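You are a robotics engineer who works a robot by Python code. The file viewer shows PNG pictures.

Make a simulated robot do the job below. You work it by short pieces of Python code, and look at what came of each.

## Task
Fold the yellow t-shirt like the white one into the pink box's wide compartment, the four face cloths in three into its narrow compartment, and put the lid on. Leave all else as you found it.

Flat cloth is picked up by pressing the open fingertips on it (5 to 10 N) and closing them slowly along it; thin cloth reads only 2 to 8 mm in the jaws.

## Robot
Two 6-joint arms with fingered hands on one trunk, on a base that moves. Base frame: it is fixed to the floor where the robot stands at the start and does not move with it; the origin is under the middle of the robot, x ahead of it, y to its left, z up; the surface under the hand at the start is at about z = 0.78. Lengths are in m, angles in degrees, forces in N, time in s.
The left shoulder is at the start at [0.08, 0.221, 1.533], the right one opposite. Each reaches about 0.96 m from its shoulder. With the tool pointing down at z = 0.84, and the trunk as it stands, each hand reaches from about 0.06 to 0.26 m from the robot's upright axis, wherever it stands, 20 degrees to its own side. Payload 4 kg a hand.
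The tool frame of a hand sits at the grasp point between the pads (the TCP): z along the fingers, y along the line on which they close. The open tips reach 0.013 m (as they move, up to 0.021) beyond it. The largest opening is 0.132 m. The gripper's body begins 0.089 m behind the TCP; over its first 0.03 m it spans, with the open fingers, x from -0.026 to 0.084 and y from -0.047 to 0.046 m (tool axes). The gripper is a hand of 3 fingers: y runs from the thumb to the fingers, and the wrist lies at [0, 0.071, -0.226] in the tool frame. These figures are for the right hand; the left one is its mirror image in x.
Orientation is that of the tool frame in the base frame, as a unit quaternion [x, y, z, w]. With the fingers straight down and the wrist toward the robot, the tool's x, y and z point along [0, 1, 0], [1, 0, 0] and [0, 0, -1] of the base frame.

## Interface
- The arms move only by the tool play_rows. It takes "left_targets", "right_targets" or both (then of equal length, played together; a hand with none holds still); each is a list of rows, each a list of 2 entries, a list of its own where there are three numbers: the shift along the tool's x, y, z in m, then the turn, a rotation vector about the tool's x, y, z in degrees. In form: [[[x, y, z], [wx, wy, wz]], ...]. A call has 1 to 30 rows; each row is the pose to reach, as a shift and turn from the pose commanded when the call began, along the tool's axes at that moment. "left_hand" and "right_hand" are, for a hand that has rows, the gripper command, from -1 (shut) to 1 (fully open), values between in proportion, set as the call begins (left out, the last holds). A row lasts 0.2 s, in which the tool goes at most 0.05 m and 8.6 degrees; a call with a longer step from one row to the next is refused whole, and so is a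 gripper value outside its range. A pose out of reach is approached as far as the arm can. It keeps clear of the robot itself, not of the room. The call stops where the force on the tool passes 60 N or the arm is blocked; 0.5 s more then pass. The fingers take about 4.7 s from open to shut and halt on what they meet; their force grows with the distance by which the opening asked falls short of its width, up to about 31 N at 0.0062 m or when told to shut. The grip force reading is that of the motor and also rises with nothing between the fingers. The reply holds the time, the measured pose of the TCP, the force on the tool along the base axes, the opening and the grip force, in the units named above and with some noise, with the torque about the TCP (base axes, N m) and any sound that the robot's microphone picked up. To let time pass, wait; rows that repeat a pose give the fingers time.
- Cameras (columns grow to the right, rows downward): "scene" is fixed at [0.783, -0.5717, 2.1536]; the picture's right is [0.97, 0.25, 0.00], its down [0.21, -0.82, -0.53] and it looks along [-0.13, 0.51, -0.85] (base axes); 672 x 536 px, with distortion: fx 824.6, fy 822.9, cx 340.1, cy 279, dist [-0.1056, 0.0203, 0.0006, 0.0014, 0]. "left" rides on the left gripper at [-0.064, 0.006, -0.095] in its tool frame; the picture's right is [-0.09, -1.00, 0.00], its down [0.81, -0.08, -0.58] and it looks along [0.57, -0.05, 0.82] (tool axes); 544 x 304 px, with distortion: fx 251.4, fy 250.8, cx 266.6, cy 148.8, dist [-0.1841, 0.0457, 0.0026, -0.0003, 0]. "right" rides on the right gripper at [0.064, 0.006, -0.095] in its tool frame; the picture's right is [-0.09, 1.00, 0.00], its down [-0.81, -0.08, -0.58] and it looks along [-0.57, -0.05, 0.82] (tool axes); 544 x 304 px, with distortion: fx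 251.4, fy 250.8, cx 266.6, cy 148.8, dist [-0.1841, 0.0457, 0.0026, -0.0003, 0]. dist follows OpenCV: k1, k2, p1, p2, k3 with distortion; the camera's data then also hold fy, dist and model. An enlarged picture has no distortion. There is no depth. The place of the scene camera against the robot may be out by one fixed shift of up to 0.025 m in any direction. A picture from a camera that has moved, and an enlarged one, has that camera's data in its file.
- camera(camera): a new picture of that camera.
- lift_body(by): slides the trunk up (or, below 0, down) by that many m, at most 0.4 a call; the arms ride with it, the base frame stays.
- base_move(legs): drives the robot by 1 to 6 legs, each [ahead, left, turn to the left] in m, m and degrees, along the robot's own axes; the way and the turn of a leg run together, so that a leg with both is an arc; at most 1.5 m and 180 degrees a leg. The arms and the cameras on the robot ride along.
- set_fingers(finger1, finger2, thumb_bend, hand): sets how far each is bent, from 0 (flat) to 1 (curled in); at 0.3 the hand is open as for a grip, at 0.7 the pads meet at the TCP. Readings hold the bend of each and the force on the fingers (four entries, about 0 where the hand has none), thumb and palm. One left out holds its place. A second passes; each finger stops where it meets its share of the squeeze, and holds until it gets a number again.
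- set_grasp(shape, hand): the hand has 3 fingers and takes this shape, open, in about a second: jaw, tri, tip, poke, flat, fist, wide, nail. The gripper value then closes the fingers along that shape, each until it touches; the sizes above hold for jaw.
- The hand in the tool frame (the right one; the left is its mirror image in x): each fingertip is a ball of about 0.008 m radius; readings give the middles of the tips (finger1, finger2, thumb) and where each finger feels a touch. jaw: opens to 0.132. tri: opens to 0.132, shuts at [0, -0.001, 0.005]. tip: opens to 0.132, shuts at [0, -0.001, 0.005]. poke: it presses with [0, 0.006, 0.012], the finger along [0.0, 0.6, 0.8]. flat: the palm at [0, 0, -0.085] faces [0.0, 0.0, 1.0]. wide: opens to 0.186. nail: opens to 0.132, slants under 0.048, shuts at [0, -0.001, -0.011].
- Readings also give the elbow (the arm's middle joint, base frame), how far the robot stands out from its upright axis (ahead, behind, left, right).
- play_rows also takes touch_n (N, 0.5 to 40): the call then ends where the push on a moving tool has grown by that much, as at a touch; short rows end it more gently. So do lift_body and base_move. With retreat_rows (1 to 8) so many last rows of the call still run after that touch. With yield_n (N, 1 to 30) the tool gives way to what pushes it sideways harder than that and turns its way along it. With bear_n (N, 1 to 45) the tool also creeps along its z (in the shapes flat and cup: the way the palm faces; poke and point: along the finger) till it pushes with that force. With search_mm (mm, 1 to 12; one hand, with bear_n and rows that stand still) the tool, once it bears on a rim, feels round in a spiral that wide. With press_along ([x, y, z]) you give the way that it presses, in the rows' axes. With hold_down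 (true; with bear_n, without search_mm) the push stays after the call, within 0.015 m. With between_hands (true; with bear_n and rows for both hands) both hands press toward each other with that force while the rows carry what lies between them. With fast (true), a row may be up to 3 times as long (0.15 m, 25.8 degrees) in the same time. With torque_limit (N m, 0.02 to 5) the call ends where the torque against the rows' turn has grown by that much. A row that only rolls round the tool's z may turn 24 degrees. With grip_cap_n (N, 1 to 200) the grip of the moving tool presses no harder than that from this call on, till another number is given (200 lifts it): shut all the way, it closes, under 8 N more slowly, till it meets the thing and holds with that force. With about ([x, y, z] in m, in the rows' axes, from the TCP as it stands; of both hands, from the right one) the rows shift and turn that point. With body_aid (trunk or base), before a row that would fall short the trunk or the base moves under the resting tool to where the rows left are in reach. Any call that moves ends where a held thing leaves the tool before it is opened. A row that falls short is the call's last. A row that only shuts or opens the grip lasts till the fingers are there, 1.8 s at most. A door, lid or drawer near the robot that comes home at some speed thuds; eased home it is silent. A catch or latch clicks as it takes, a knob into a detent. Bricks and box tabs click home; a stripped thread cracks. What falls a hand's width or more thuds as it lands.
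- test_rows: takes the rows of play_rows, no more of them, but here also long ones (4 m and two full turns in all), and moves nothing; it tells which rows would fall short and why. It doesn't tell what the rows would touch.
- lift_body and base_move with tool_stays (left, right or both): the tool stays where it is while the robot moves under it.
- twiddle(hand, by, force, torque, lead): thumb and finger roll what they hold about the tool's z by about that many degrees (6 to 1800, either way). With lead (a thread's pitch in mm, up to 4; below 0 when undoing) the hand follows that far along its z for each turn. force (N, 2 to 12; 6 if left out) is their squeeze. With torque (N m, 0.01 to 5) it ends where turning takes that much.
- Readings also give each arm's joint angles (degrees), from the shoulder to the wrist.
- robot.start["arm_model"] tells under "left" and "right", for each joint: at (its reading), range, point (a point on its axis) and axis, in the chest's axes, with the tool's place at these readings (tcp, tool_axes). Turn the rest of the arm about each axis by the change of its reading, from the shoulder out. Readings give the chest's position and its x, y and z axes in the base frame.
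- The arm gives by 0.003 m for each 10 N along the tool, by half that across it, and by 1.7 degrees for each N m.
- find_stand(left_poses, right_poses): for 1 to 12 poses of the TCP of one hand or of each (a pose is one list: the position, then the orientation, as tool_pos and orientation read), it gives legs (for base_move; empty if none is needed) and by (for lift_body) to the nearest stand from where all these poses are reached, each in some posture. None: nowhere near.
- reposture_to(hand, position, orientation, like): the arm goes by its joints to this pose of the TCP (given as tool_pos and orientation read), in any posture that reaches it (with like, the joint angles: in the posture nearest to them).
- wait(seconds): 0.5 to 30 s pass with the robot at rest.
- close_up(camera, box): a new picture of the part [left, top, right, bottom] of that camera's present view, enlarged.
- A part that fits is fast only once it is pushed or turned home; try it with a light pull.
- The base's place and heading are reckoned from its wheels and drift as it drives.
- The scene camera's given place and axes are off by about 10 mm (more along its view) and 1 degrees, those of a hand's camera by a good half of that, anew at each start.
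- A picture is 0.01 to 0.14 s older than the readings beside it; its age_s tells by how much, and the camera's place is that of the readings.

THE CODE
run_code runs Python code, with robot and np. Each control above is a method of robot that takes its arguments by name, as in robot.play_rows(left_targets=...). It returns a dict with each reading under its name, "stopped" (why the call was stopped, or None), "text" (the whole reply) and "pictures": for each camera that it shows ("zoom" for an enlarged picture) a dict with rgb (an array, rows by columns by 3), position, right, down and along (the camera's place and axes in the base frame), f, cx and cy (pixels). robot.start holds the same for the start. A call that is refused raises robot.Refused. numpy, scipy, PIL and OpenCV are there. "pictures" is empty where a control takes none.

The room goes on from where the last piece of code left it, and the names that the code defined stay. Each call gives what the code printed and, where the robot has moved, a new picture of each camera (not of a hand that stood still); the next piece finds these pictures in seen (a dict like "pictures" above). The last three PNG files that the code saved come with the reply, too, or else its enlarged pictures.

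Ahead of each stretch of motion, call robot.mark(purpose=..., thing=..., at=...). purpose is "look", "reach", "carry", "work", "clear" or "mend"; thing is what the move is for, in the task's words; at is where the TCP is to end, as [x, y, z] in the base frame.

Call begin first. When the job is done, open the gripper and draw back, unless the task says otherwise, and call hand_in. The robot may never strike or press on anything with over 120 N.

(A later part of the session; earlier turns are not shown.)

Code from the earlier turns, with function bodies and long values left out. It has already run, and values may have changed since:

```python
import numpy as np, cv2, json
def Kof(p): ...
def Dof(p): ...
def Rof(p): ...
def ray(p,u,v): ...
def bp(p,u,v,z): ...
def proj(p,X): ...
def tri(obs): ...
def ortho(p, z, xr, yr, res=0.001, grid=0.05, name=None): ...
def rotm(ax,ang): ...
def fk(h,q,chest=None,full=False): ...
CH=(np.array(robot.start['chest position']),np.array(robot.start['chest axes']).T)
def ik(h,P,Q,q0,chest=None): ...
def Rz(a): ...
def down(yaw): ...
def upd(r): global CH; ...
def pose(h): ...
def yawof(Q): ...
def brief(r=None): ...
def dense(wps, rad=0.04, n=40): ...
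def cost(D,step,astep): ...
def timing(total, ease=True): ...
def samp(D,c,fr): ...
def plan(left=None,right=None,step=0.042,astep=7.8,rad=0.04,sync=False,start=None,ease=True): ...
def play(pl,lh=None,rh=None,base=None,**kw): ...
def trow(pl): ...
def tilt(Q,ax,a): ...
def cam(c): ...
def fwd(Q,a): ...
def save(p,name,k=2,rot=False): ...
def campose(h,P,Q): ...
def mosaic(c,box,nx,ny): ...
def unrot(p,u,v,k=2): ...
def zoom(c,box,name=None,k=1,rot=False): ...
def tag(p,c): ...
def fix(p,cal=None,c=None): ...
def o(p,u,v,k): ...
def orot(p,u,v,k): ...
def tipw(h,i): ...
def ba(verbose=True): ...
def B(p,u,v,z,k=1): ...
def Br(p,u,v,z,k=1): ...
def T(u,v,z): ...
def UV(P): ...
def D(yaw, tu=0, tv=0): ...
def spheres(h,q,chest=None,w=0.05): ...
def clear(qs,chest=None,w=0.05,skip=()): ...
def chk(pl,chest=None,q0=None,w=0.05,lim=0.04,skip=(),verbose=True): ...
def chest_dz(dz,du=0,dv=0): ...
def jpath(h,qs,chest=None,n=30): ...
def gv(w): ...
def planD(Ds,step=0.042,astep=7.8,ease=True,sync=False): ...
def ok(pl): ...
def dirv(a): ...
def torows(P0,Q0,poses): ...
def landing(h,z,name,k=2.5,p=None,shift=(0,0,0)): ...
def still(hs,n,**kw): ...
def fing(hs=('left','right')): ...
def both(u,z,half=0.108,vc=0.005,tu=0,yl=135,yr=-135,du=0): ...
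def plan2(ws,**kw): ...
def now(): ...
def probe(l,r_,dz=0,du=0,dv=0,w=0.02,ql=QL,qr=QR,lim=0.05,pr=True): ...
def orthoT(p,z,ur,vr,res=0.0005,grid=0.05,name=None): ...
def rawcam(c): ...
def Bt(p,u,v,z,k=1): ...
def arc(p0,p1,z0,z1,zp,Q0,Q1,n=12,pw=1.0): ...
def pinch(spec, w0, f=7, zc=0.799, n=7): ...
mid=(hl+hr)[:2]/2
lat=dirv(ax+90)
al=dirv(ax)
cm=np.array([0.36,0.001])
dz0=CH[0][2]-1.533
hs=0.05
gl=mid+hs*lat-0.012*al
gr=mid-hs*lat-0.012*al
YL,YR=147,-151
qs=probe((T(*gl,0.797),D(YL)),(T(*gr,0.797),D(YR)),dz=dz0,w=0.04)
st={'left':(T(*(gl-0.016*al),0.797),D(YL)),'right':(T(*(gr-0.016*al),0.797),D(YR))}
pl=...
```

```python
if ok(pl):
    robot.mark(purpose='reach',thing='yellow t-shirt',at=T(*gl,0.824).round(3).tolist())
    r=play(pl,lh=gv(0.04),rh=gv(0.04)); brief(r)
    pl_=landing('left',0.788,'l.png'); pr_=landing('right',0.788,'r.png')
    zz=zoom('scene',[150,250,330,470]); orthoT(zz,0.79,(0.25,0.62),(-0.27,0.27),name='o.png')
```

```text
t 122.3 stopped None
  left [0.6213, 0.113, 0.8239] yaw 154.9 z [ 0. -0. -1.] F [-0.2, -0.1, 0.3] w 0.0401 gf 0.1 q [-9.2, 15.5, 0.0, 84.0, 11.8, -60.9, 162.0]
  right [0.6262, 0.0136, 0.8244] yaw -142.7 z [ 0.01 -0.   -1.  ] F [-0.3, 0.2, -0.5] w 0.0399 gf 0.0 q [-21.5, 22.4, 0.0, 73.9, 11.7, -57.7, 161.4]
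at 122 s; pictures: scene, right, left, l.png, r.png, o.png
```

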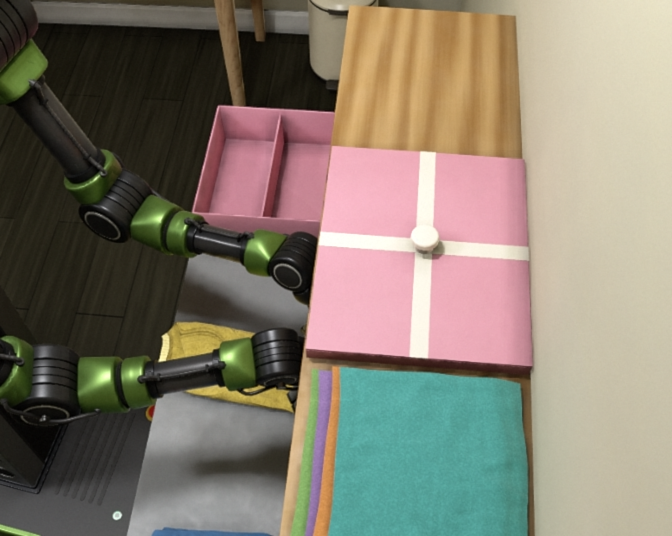

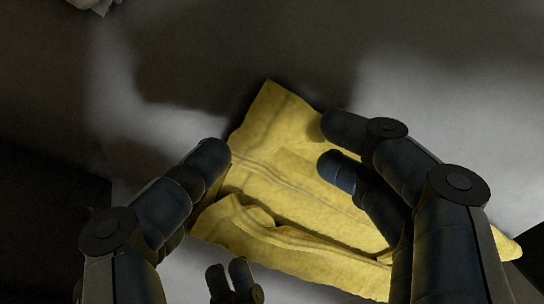

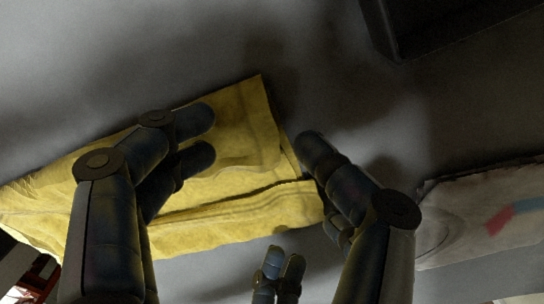

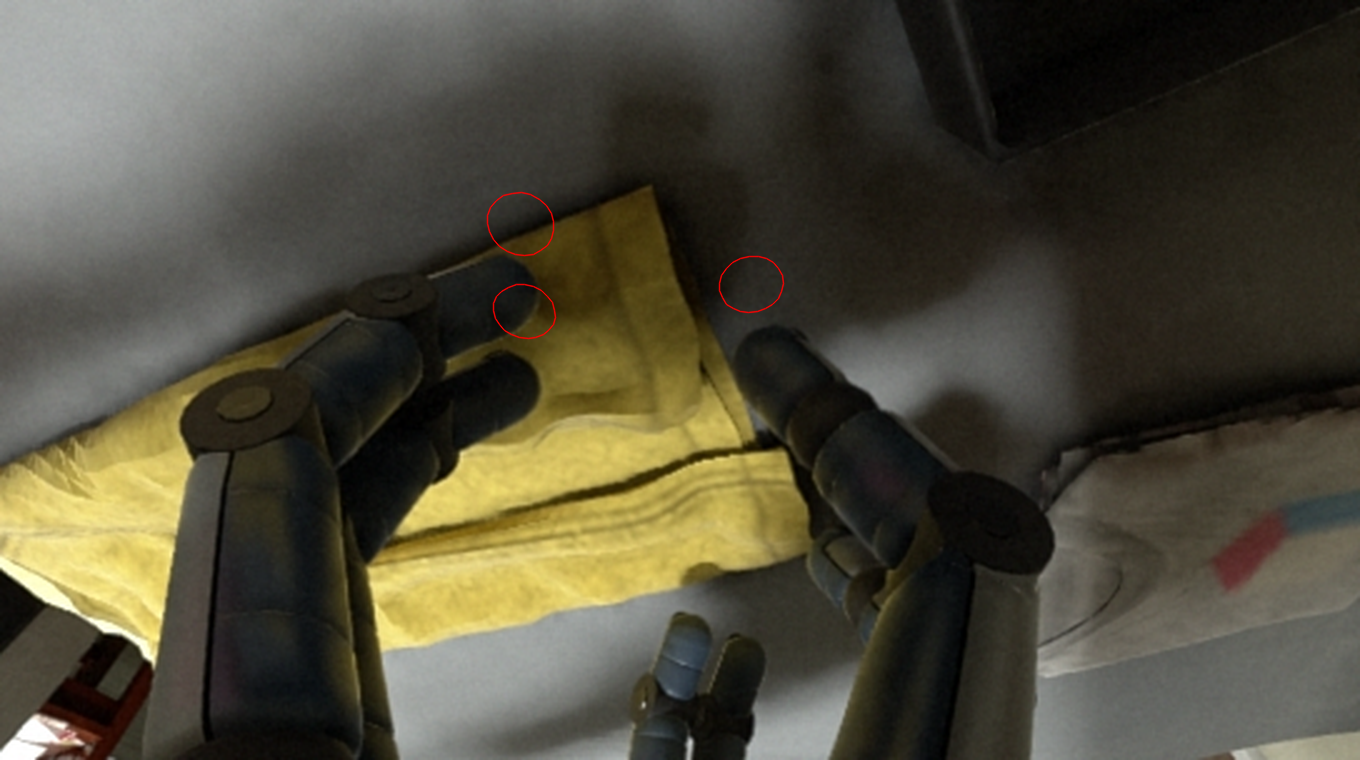

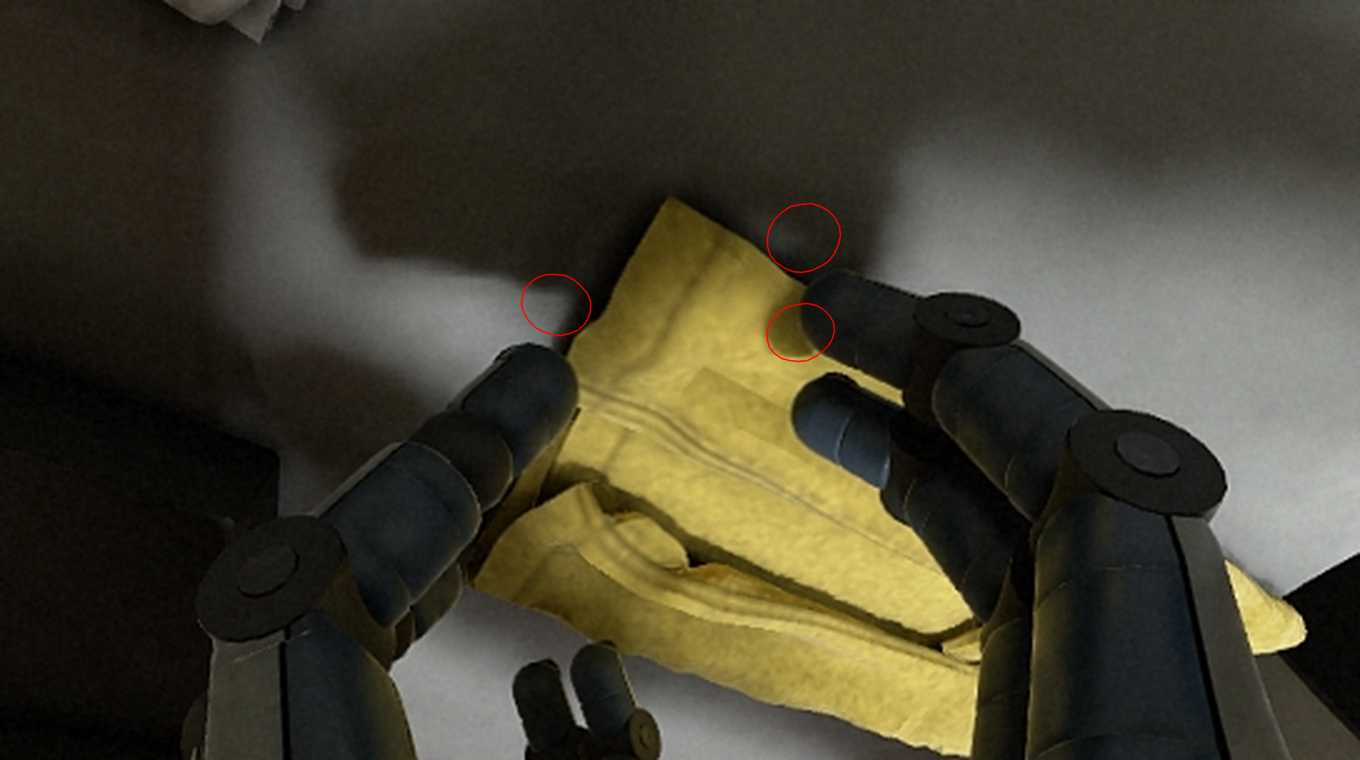

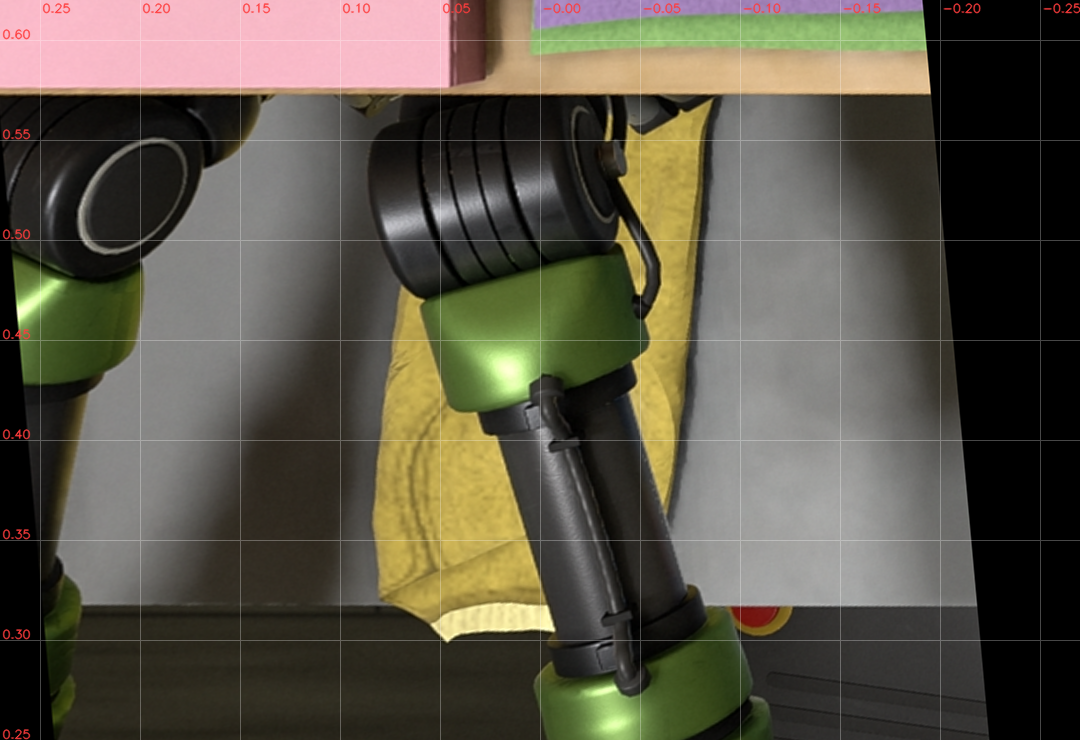

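```python
robot.mark(purpose='reach',thing='yellow t-shirt',at=T(*gl,0.797).round(3).tolist())
a_=gl+[0.002,-0.002]; b_=gr+[0.003,0.005]
if ok(plan(left=[(T(*a_,0.80),D(YL))],right=[(T(*b_,0.80),D(YR))],step=0.012)):
    r=pinch({'left':(a_[0],a_[1],D(YL),0.016),'right':(b_[0],b_[1],D(YR),0.016)},0.04,zc=0.801)
    zoom('left',[170,50,390,230],'l.png',2); zoom('right',[150,50,370,230],'r.png',2);
```

```text
t 124.6 stopped None
  left [0.6229, 0.1111, 0.7967] yaw 154.8 z [ 0. -0. -1.] F [-0.4, 1.0, 6.7] w 0.0401 gf 0.0 q [-9.4, 16.0, 0.0, 78.6, 12.3, -56.1, 161.0]
  right [0.6279, 0.0185, 0.7965] yaw -143.2 z [-0.01 -0.01 -1.  ] F [0.4, -1.0, 5.6] w 0.0408 gf 0.1 q [-22.0, 23.9, 0.0, 66.9, 11.7, -52.8, 161.2]
t 127.1 stopped None
  left [0.6093, 0.1182, 0.7959] yaw 154.9 z [ 0.  0. -1.] F [-0.2, -0.9, 6.2] w 0.0 gf 31.1 q [-9.0, 13.6, 0.0, 81.8, 12.2, -57.1, 160.7]
  right [0.6156, 0.0088, 0.7952] yaw -143.2 z [-0.  0. -1.] F [-0.2, 1.0, 6.8] w 0.0 gf 31.5 q [-21.4, 21.1, 0.0, 71.0, 12.3, -53.9, 160.9]
   left tips [[-0.0126, 0.0057, 0.0066], [0.0124, 0.0064, 0.0048], [-0.0001, -0.0058, 0.0041]] ff [0.0, 0.0, 0.0, 0.0, 0.1, 0.0]
   right tips [[0.0125, 0.0024, 0.0049], [-0.012, 0.0081, 0.0046], [-0.0001, -0.006, 0.0031]] ff [0.1, 0.0, 0.0, 0.0, 0.0, 0.0]
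at 127 s; pictures: scene, right, left, l.png, r.png
```

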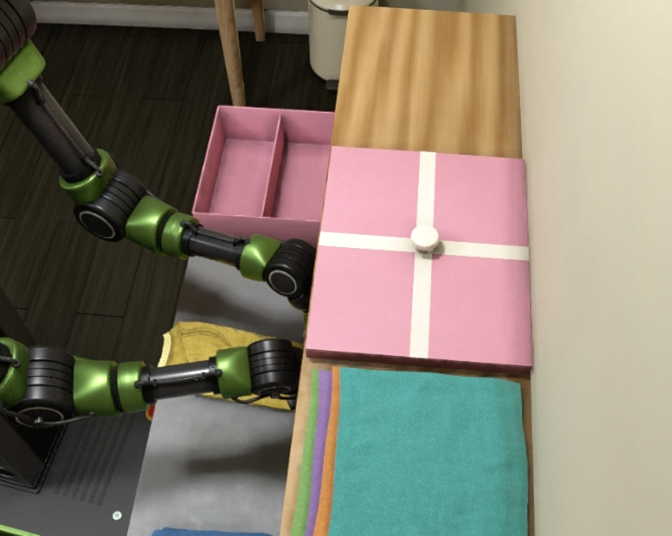

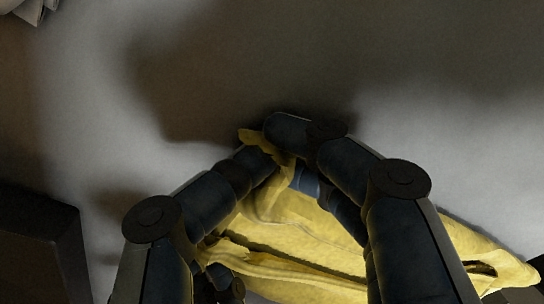

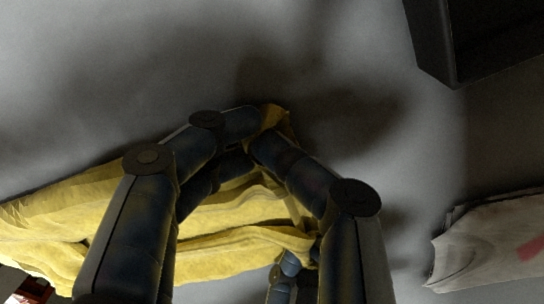

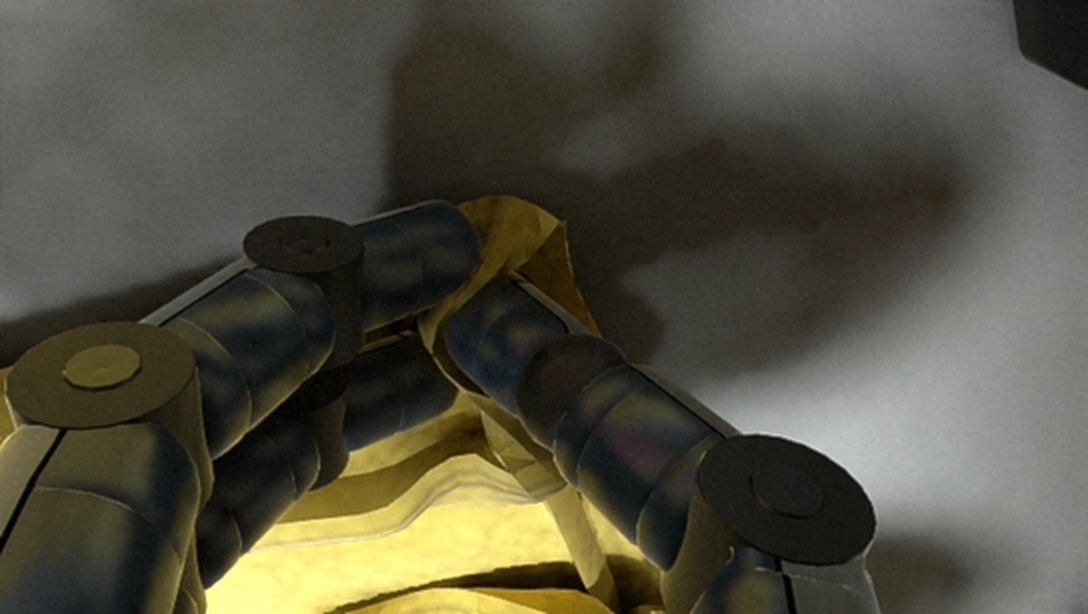

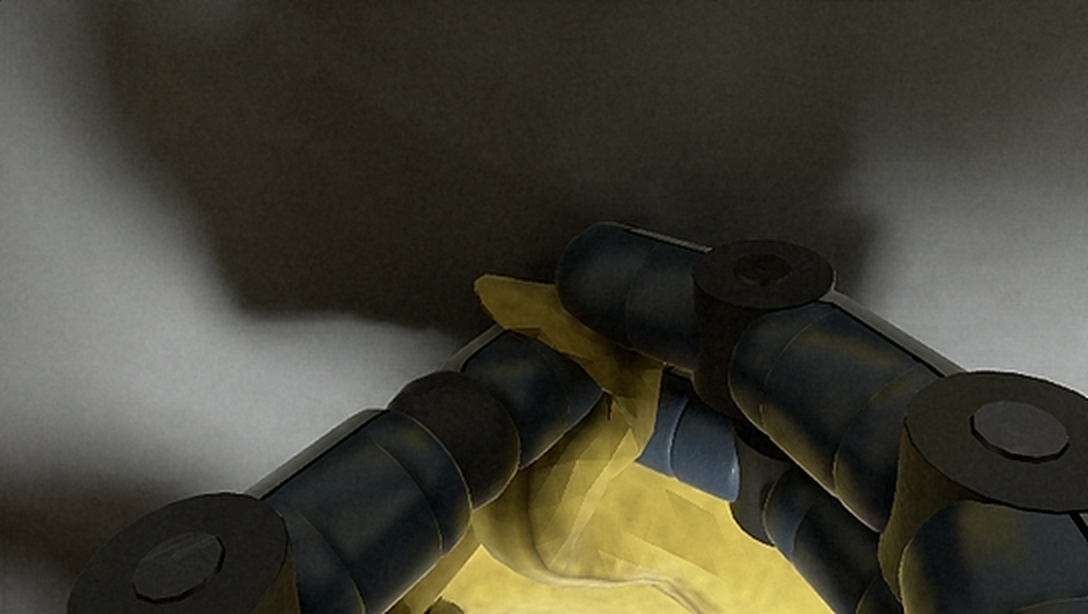

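```python
l0=UV(pose('left')[0]); r0=UV(pose('right')[0]); print(l0,r0)
cm=np.array([0.372,0.007])
p2=plan(left=arc(l0[:2],cm+0.053*lat,0.796,0.835,0.888,D(YL),D(123,32,-5)),right=arc(r0[:2],cm-0.053*lat,0.796,0.835,0.888,D(YR),D(-128,32,5)),sync=True,step=0.022,rad=0)
chk(p2,w=0.003)
if ok(p2):
    robot.mark(purpose='work',thing='yellow t-shirt',at=T(*(cm+0.053*lat),0.835).round(3).tolist())
    r=play({h:p2[h][:5] for h in p2}); brief(r)
    save(rawcam('right'),'r.png',2.5); save(rawcam('left'),'l.png',2.5)
```

```text
[0.6198 0.0323 0.7959] [ 0.6108 -0.077   0.7952]
left rows 16 err 0.0000@11 dq 7 end [-23. -38. 124.  23. -22. 129.] min [-23. -38.  84.  12. -64. 129.] max [ -9.  13. 130.  23. -22. 161.]
right rows 16 err 0.0000@10 dq 7 end [-42. -28. 118.   8. -24. 148.] min [-42. -28.  73.   8. -62. 148.] max [-21.  21. 124.  12. -24. 161.]
  close: {'arms': (0.025, 'hand-hand', 5)}
t 129.0 stopped None
  left [0.5528, 0.1173, 0.8624] yaw 149.6 z [ 0.12  0.02 -0.99] F [-0.7, -0.2, 0.1] w 0.0 gf 30.9 q [-10.7, 2.1, 0.0, 106.1, 11.8, -63.7, 158.1]
  right [0.5595, 0.0086, 0.8622] yaw -137.7 z [ 0.13  0.01 -0.99] F [0.6, 0.9, 0.0] w 0.0 gf 30.6 q [-24.3, 8.9, 0.0, 97.6, 11.0, -61.5, 159.3]
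at 129 s; pictures: scene, right, left, r.png, l.png
```

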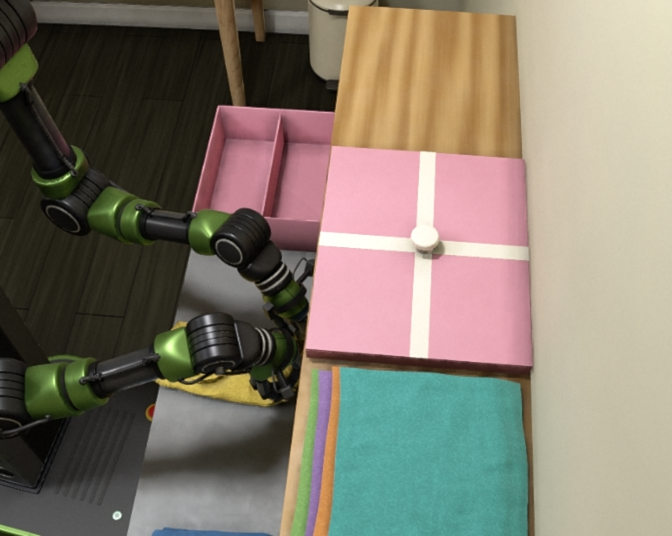

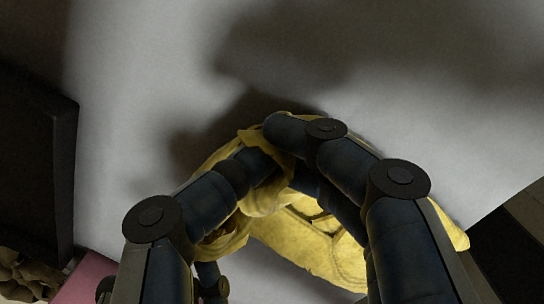

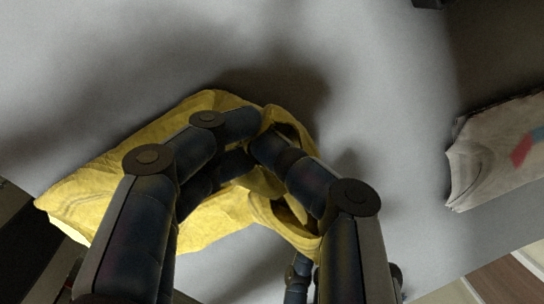

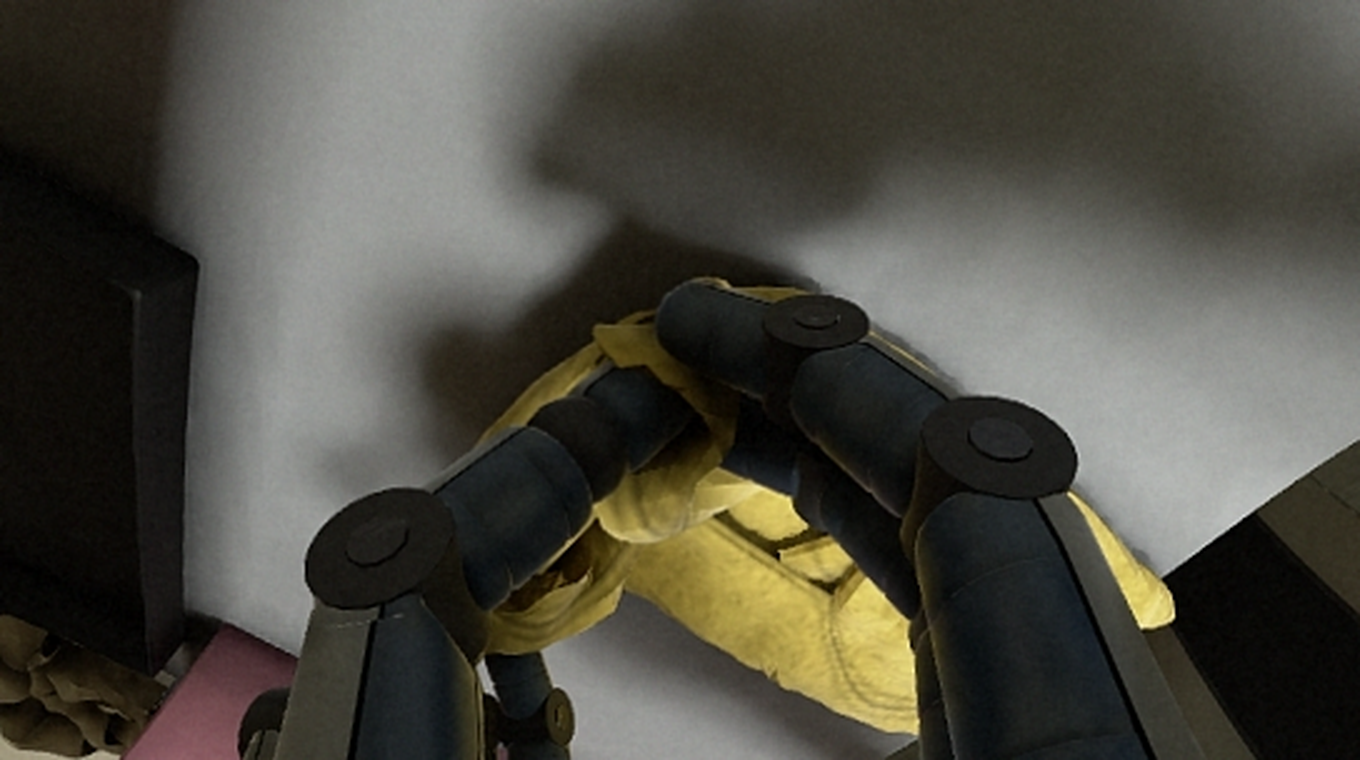

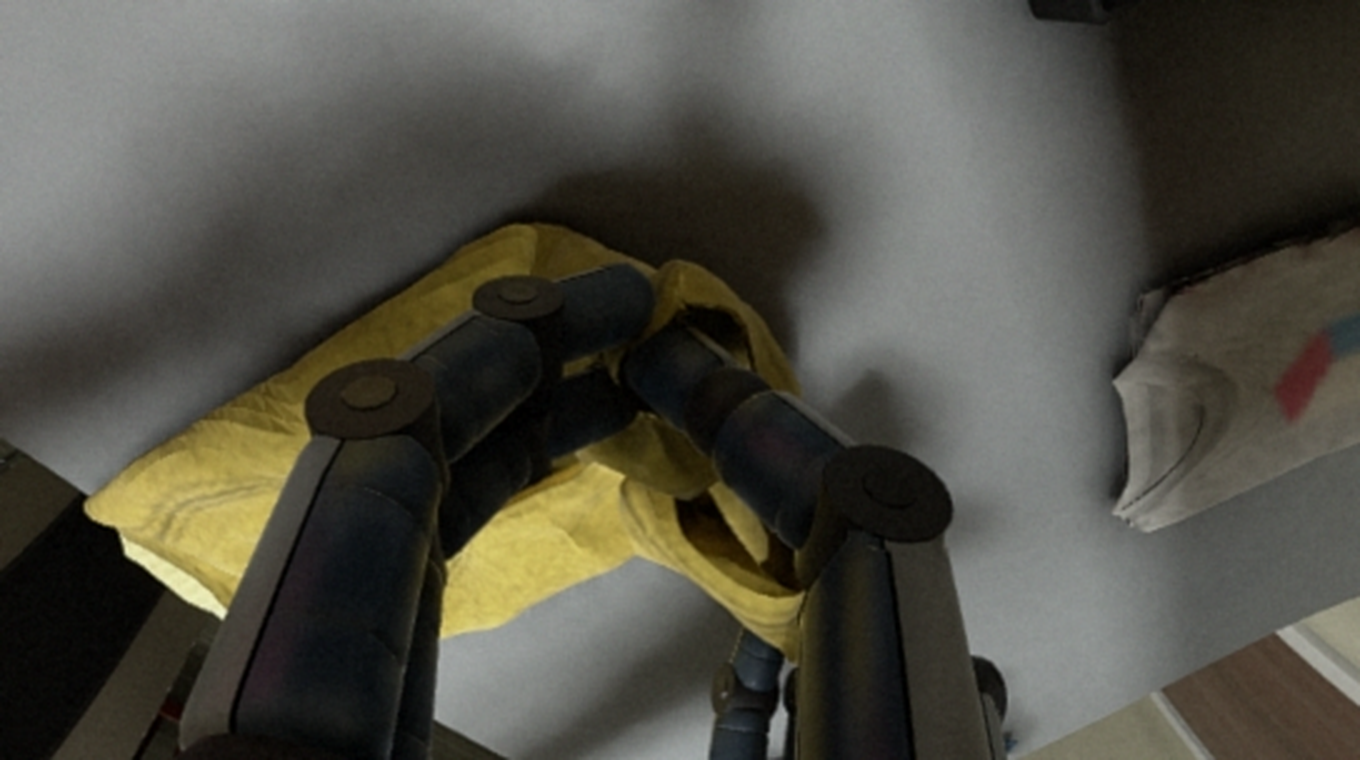

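```python
r=play({h:p2[h][5:] for h in p2}); brief(r)
save(rawcam('right'),'r.png',2.5); save(rawcam('left'),'l.png',2.5)
zz=zoom('scene',[130,280,310,440]); orthoT(zz,0.795,(0.25,0.6),(-0.17,0.17),res=0.00035,name='o.png');
```

```text
t 132.4 stopped None
  left [0.3645, 0.1117, 0.8348] yaw 126.3 z [ 0.53 -0.01 -0.85] F [-0.3, 0.3, 1.1] w 0.0 gf 30.4 q [-23.7, -38.1, 0.0, 123.7, 21.9, -22.1, 129.7]
  right [0.3698, 0.0053, 0.8343] yaw -115.2 z [ 0.51  0.16 -0.84] F [2.0, 0.7, 1.3] w 0.0 gf 31.0 q [-41.9, -28.5, 0.0, 118.3, 8.5, -23.3, 147.5]
at 134 s; pictures: scene, right, left, r.png, l.png, o.png
```

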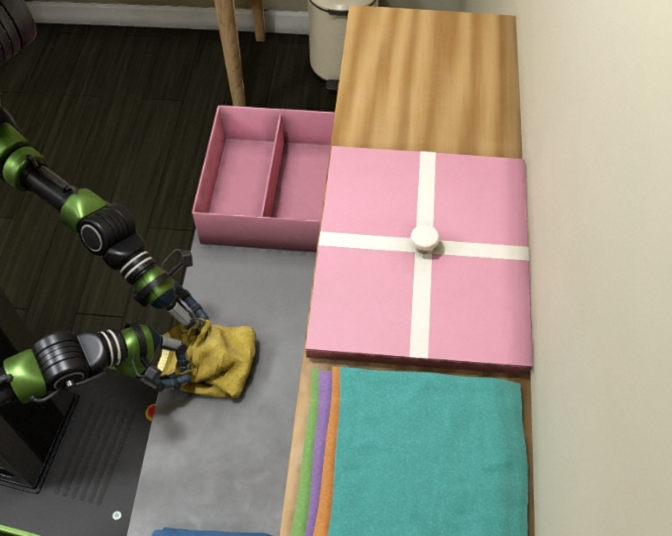

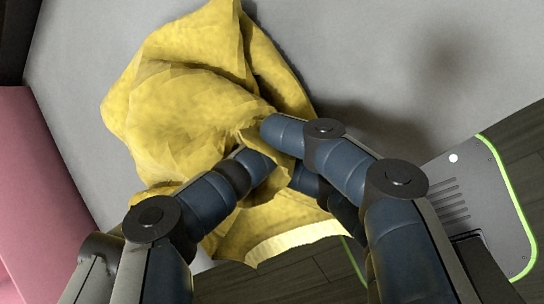

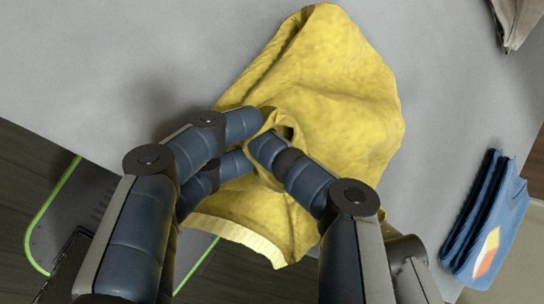

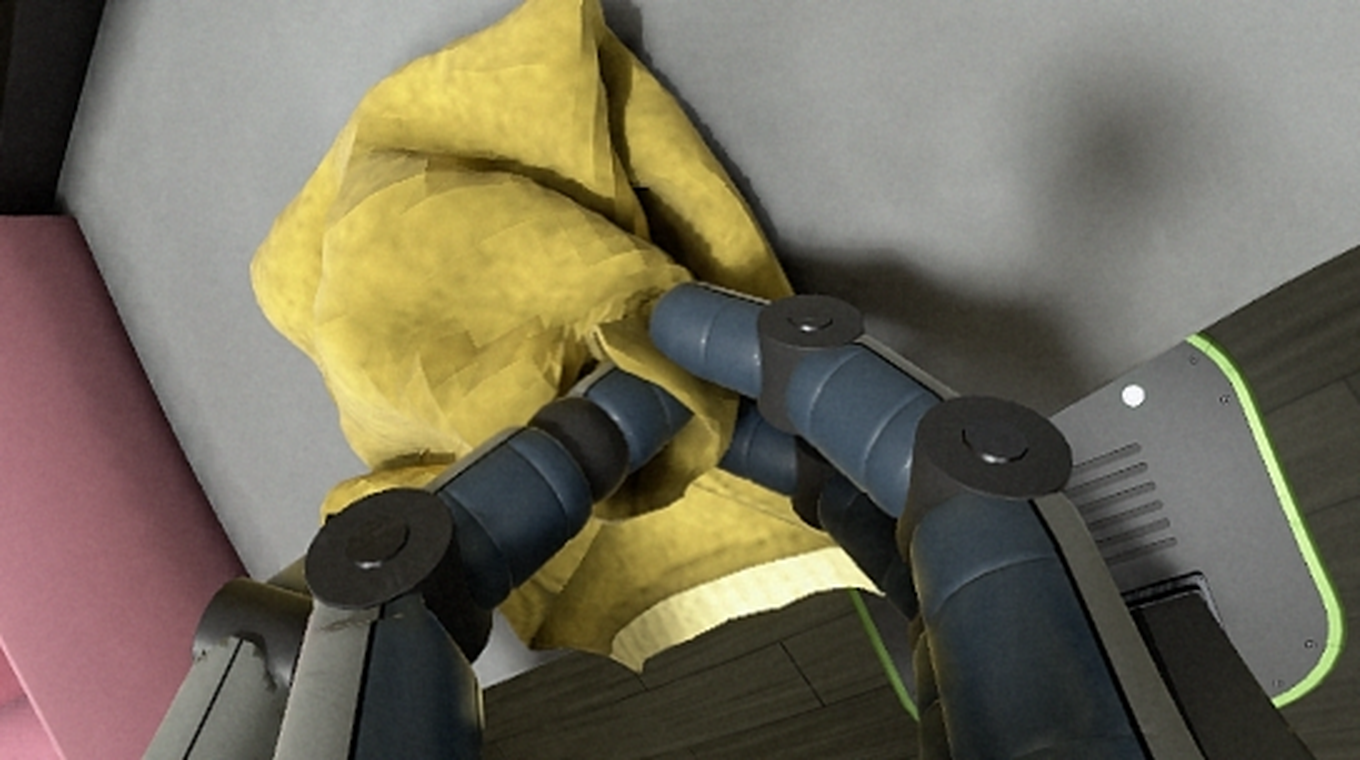

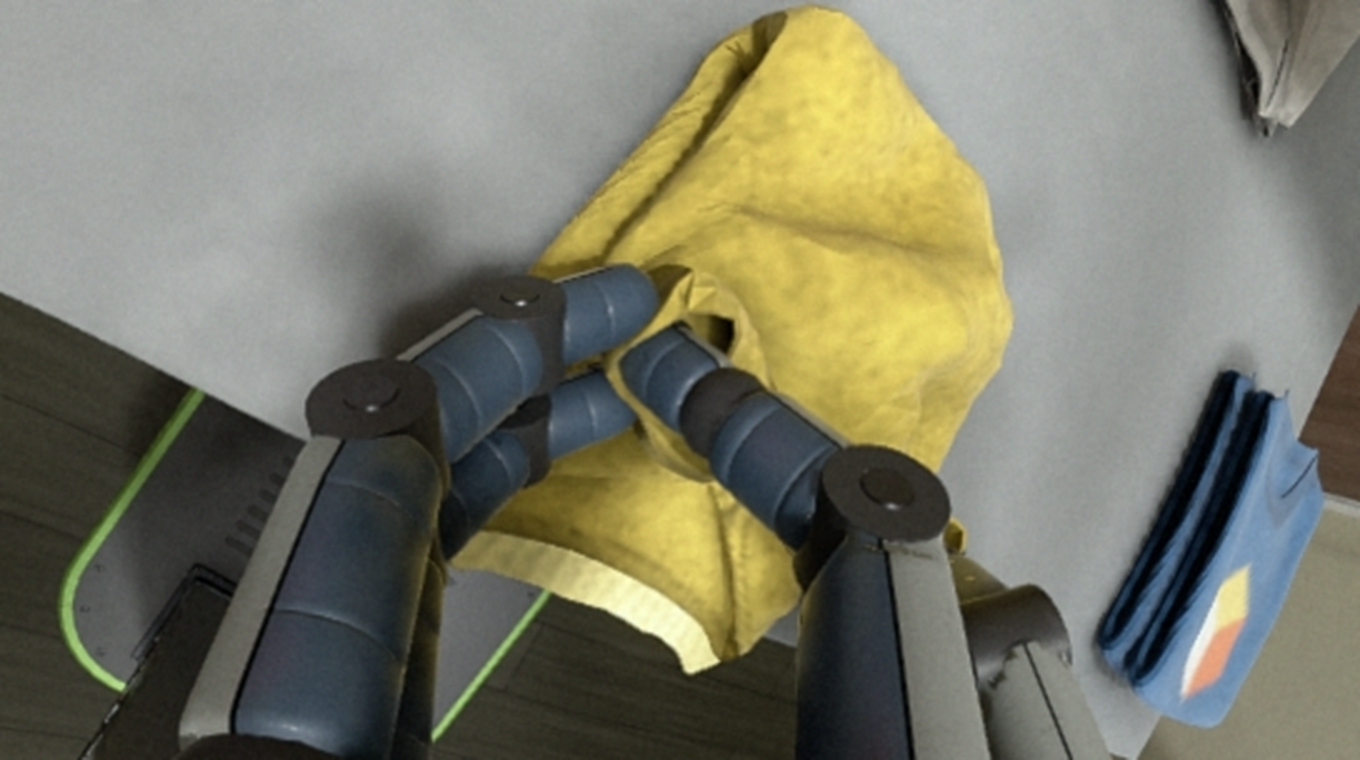

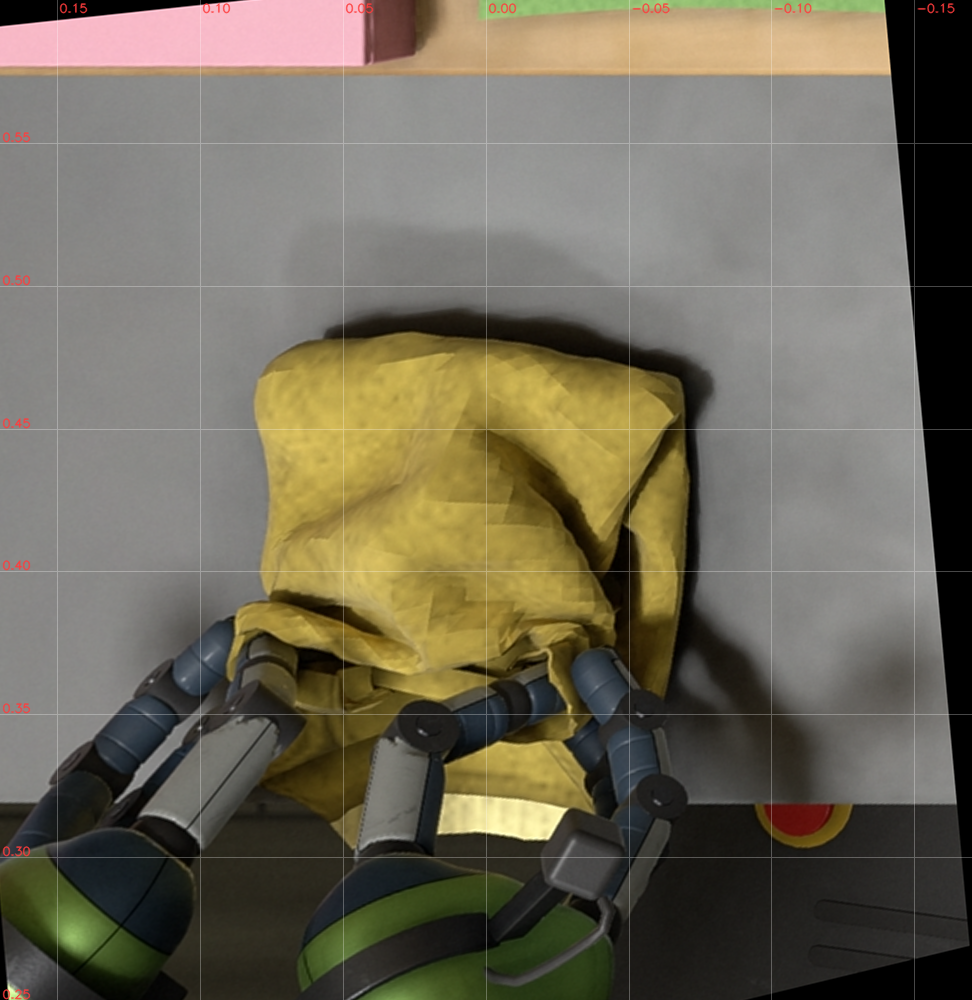

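```python
cm=np.array([0.349,0.003])
pl=plan(left=[(T(*(cm+0.055*lat),0.828),D(123,27,-5))],right=[(T(*(cm-0.055*lat),0.828),D(-128,27,5))],sync=True,step=0.01,astep=3)
chk(pl,w=0.003)
if ok(pl):
    r=play(pl); brief(r)
    save(rawcam('right'),'r.png',2.5); save(rawcam('left'),'l.png',2.5)
    zz=zoom('scene',[130,280,310,440]); orthoT(zz,0.795,(0.25,0.6),(-0.17,0.17),res=0.00035,name='o.png');
```

```text
left rows 4 err 0.0000@3 dq 3 end [-25. -39. 125.  19. -26. 137.] min [-25. -39. 124.  19. -26. 130.] max [-24. -38. 125.  22. -23. 137.]
right rows 4 err 0.0000@1 dq 2 end [-41. -30. 120.  11. -28. 148.] min [-42. -30. 118.  10. -28. 147.] max [-41. -28. 120.  11. -24. 148.]
  close: {'arms': (0.029, 'fing-fing', 0)}
t 137.7 stopped None
  left [0.3421, 0.106, 0.8274] yaw 127.5 z [ 0.47 -0.03 -0.88] F [0.1, 0.2, 1.1] w 0.0 gf 31.0 q [-25.7, -39.4, 0.0, 124.8, 19.2, -24.8, 136.0]
  right [0.3487, -0.0035, 0.8277] yaw -116.3 z [ 0.44  0.14 -0.88] F [1.3, 1.1, 0.4] w 0.0 gf 31.0 q [-42.0, -30.1, 0.0, 120.2, 9.7, -27.6, 148.5]
at 139 s; pictures: scene, right, left, r.png, l.png, o.png
```

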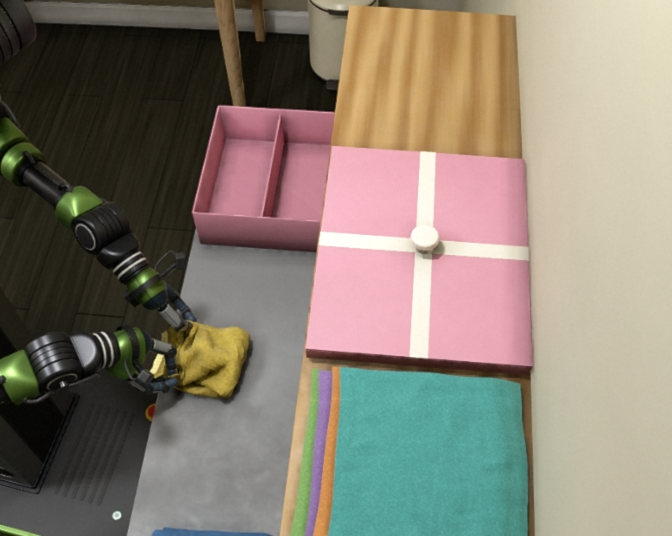

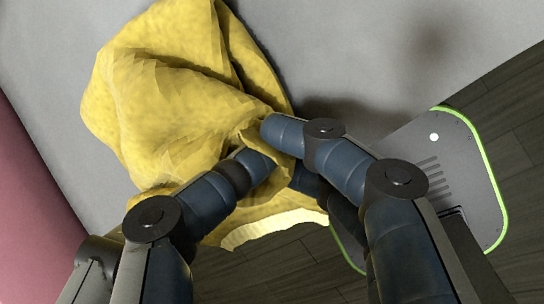

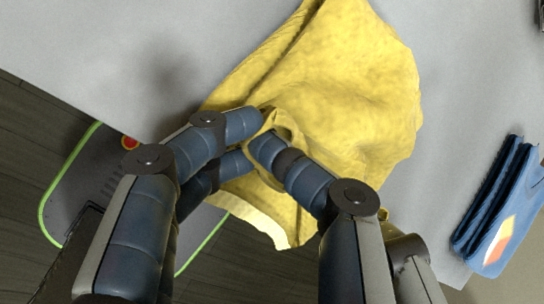

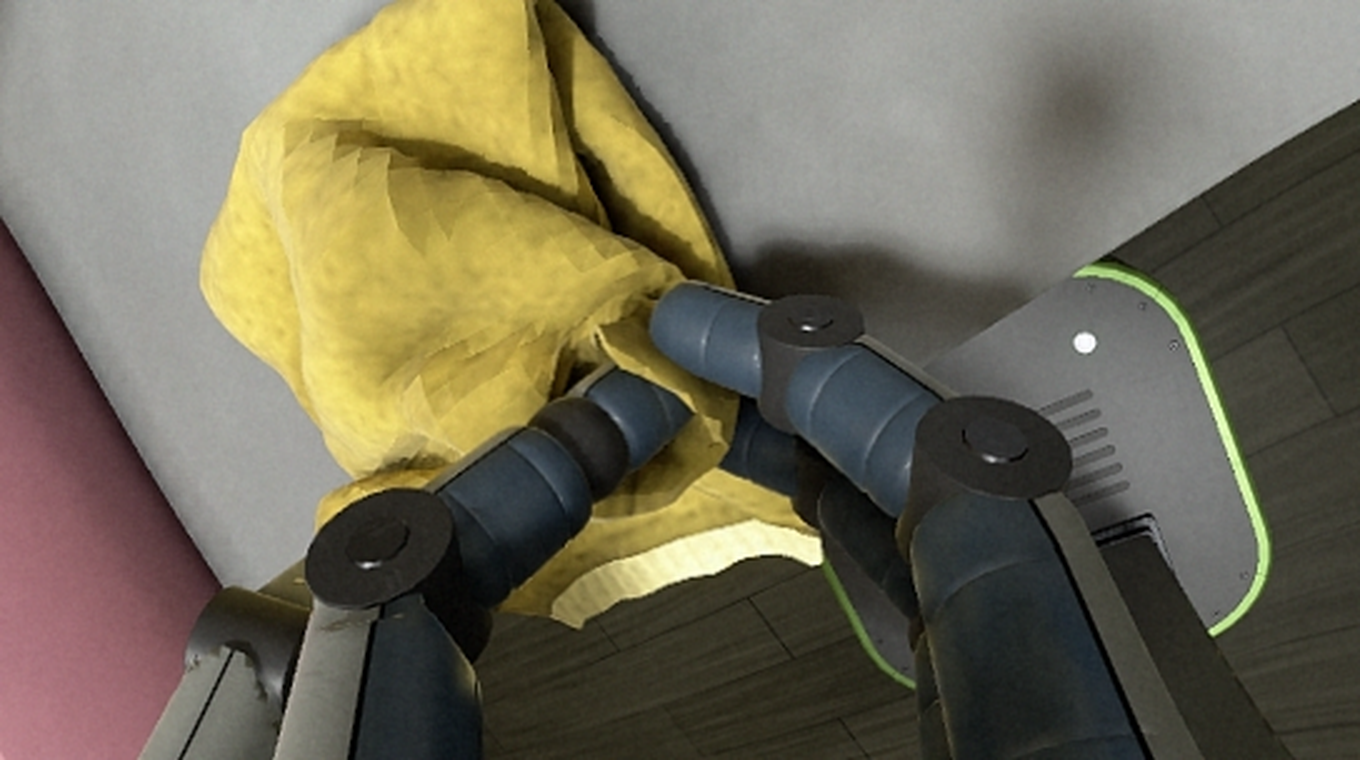

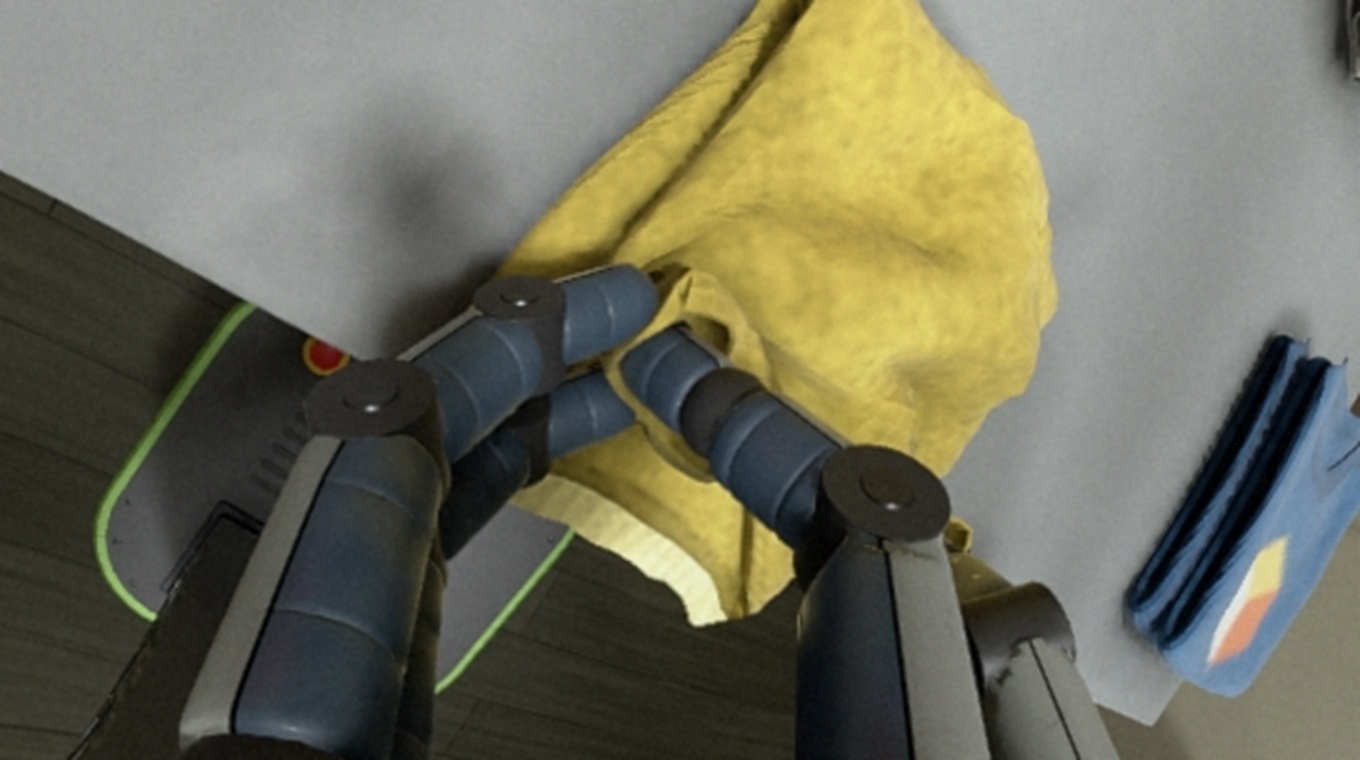

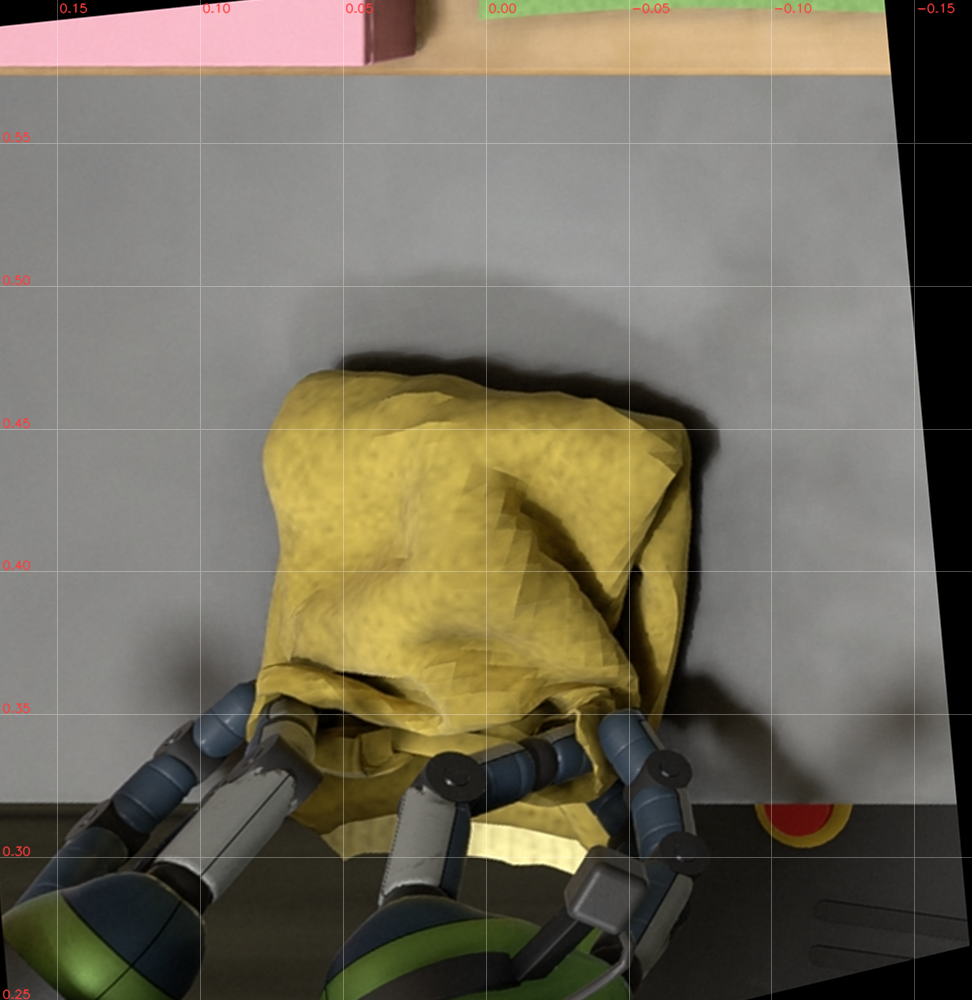

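```python
pl=plan(left=[(T(0.328,0.066,0.826),D(121,20,-5)),(T(0.315,0.085,0.85),D(115,12,-5)),(T(0.32,0.12,0.875),D(105,8,-5))],right=[(T(0.318,-0.062,0.826),D(-126,20,5)),(T(0.305,-0.085,0.85),D(-120,12,5)),(T(0.32,-0.13,0.875),D(-115,8,5))],sync=True,step=0.016,astep=5,rad=0.012)
pl={h:[pose(h)]*2+pl[h] for h in pl}
chk(pl,w=0.025)
if ok(pl):
    robot.mark(purpose='clear',thing='yellow t-shirt',at=T(0.32,0.12,0.875).round(3).tolist())
    r=play(pl,lh=gv(0.026),rh=gv(0.026)); brief(r)
    save(rawcam('right'),'r.png',2.5); save(rawcam('left'),'l.png',2.5)
    zz=zoom('scene',[130,280,310,440]); orthoT(zz,0.795,(0.25,0.6),(-0.17,0.17),res=0.00035,name='o.png');
```

```text
left rows 11 err 0.0000@9 dq 10 end [  8. -34. 137.  43. -83. 105.] min [-25. -40. 125.  20. -83. 105.] max [  8. -34. 137.  43. -25. 135.]
right rows 11 err 0.0000@2 dq 9 end [-12. -25. 131.  39. -78. 119.] min [-42. -31. 120.  10. -78. 119.] max [-12. -25. 131.  39. -28. 148.]
  close: {'arms': (0.03, 'fing-fing', 0)}
t 145.0 stopped None
  left [0.3004, 0.1637, 0.876] yaw 112.7 z [ 0.15 -0.07 -0.99] F [-0.2, -0.1, 0.1] w 0.027 gf 0.0 q [8.0, -34.5, 0.0, 137.1, 43.4, -83.4, 105.1]
  right [0.3352, -0.0848, 0.8748] yaw -106.6 z [ 0.12  0.11 -0.99] F [0.5, 0.3, -0.4] w 0.0277 gf 0.0 q [-12.2, -25.5, 0.0, 131.7, 39.3, -77.7, 118.6]
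at 145 s; pictures: scene, right, left, r.png, l.png, o.png
```

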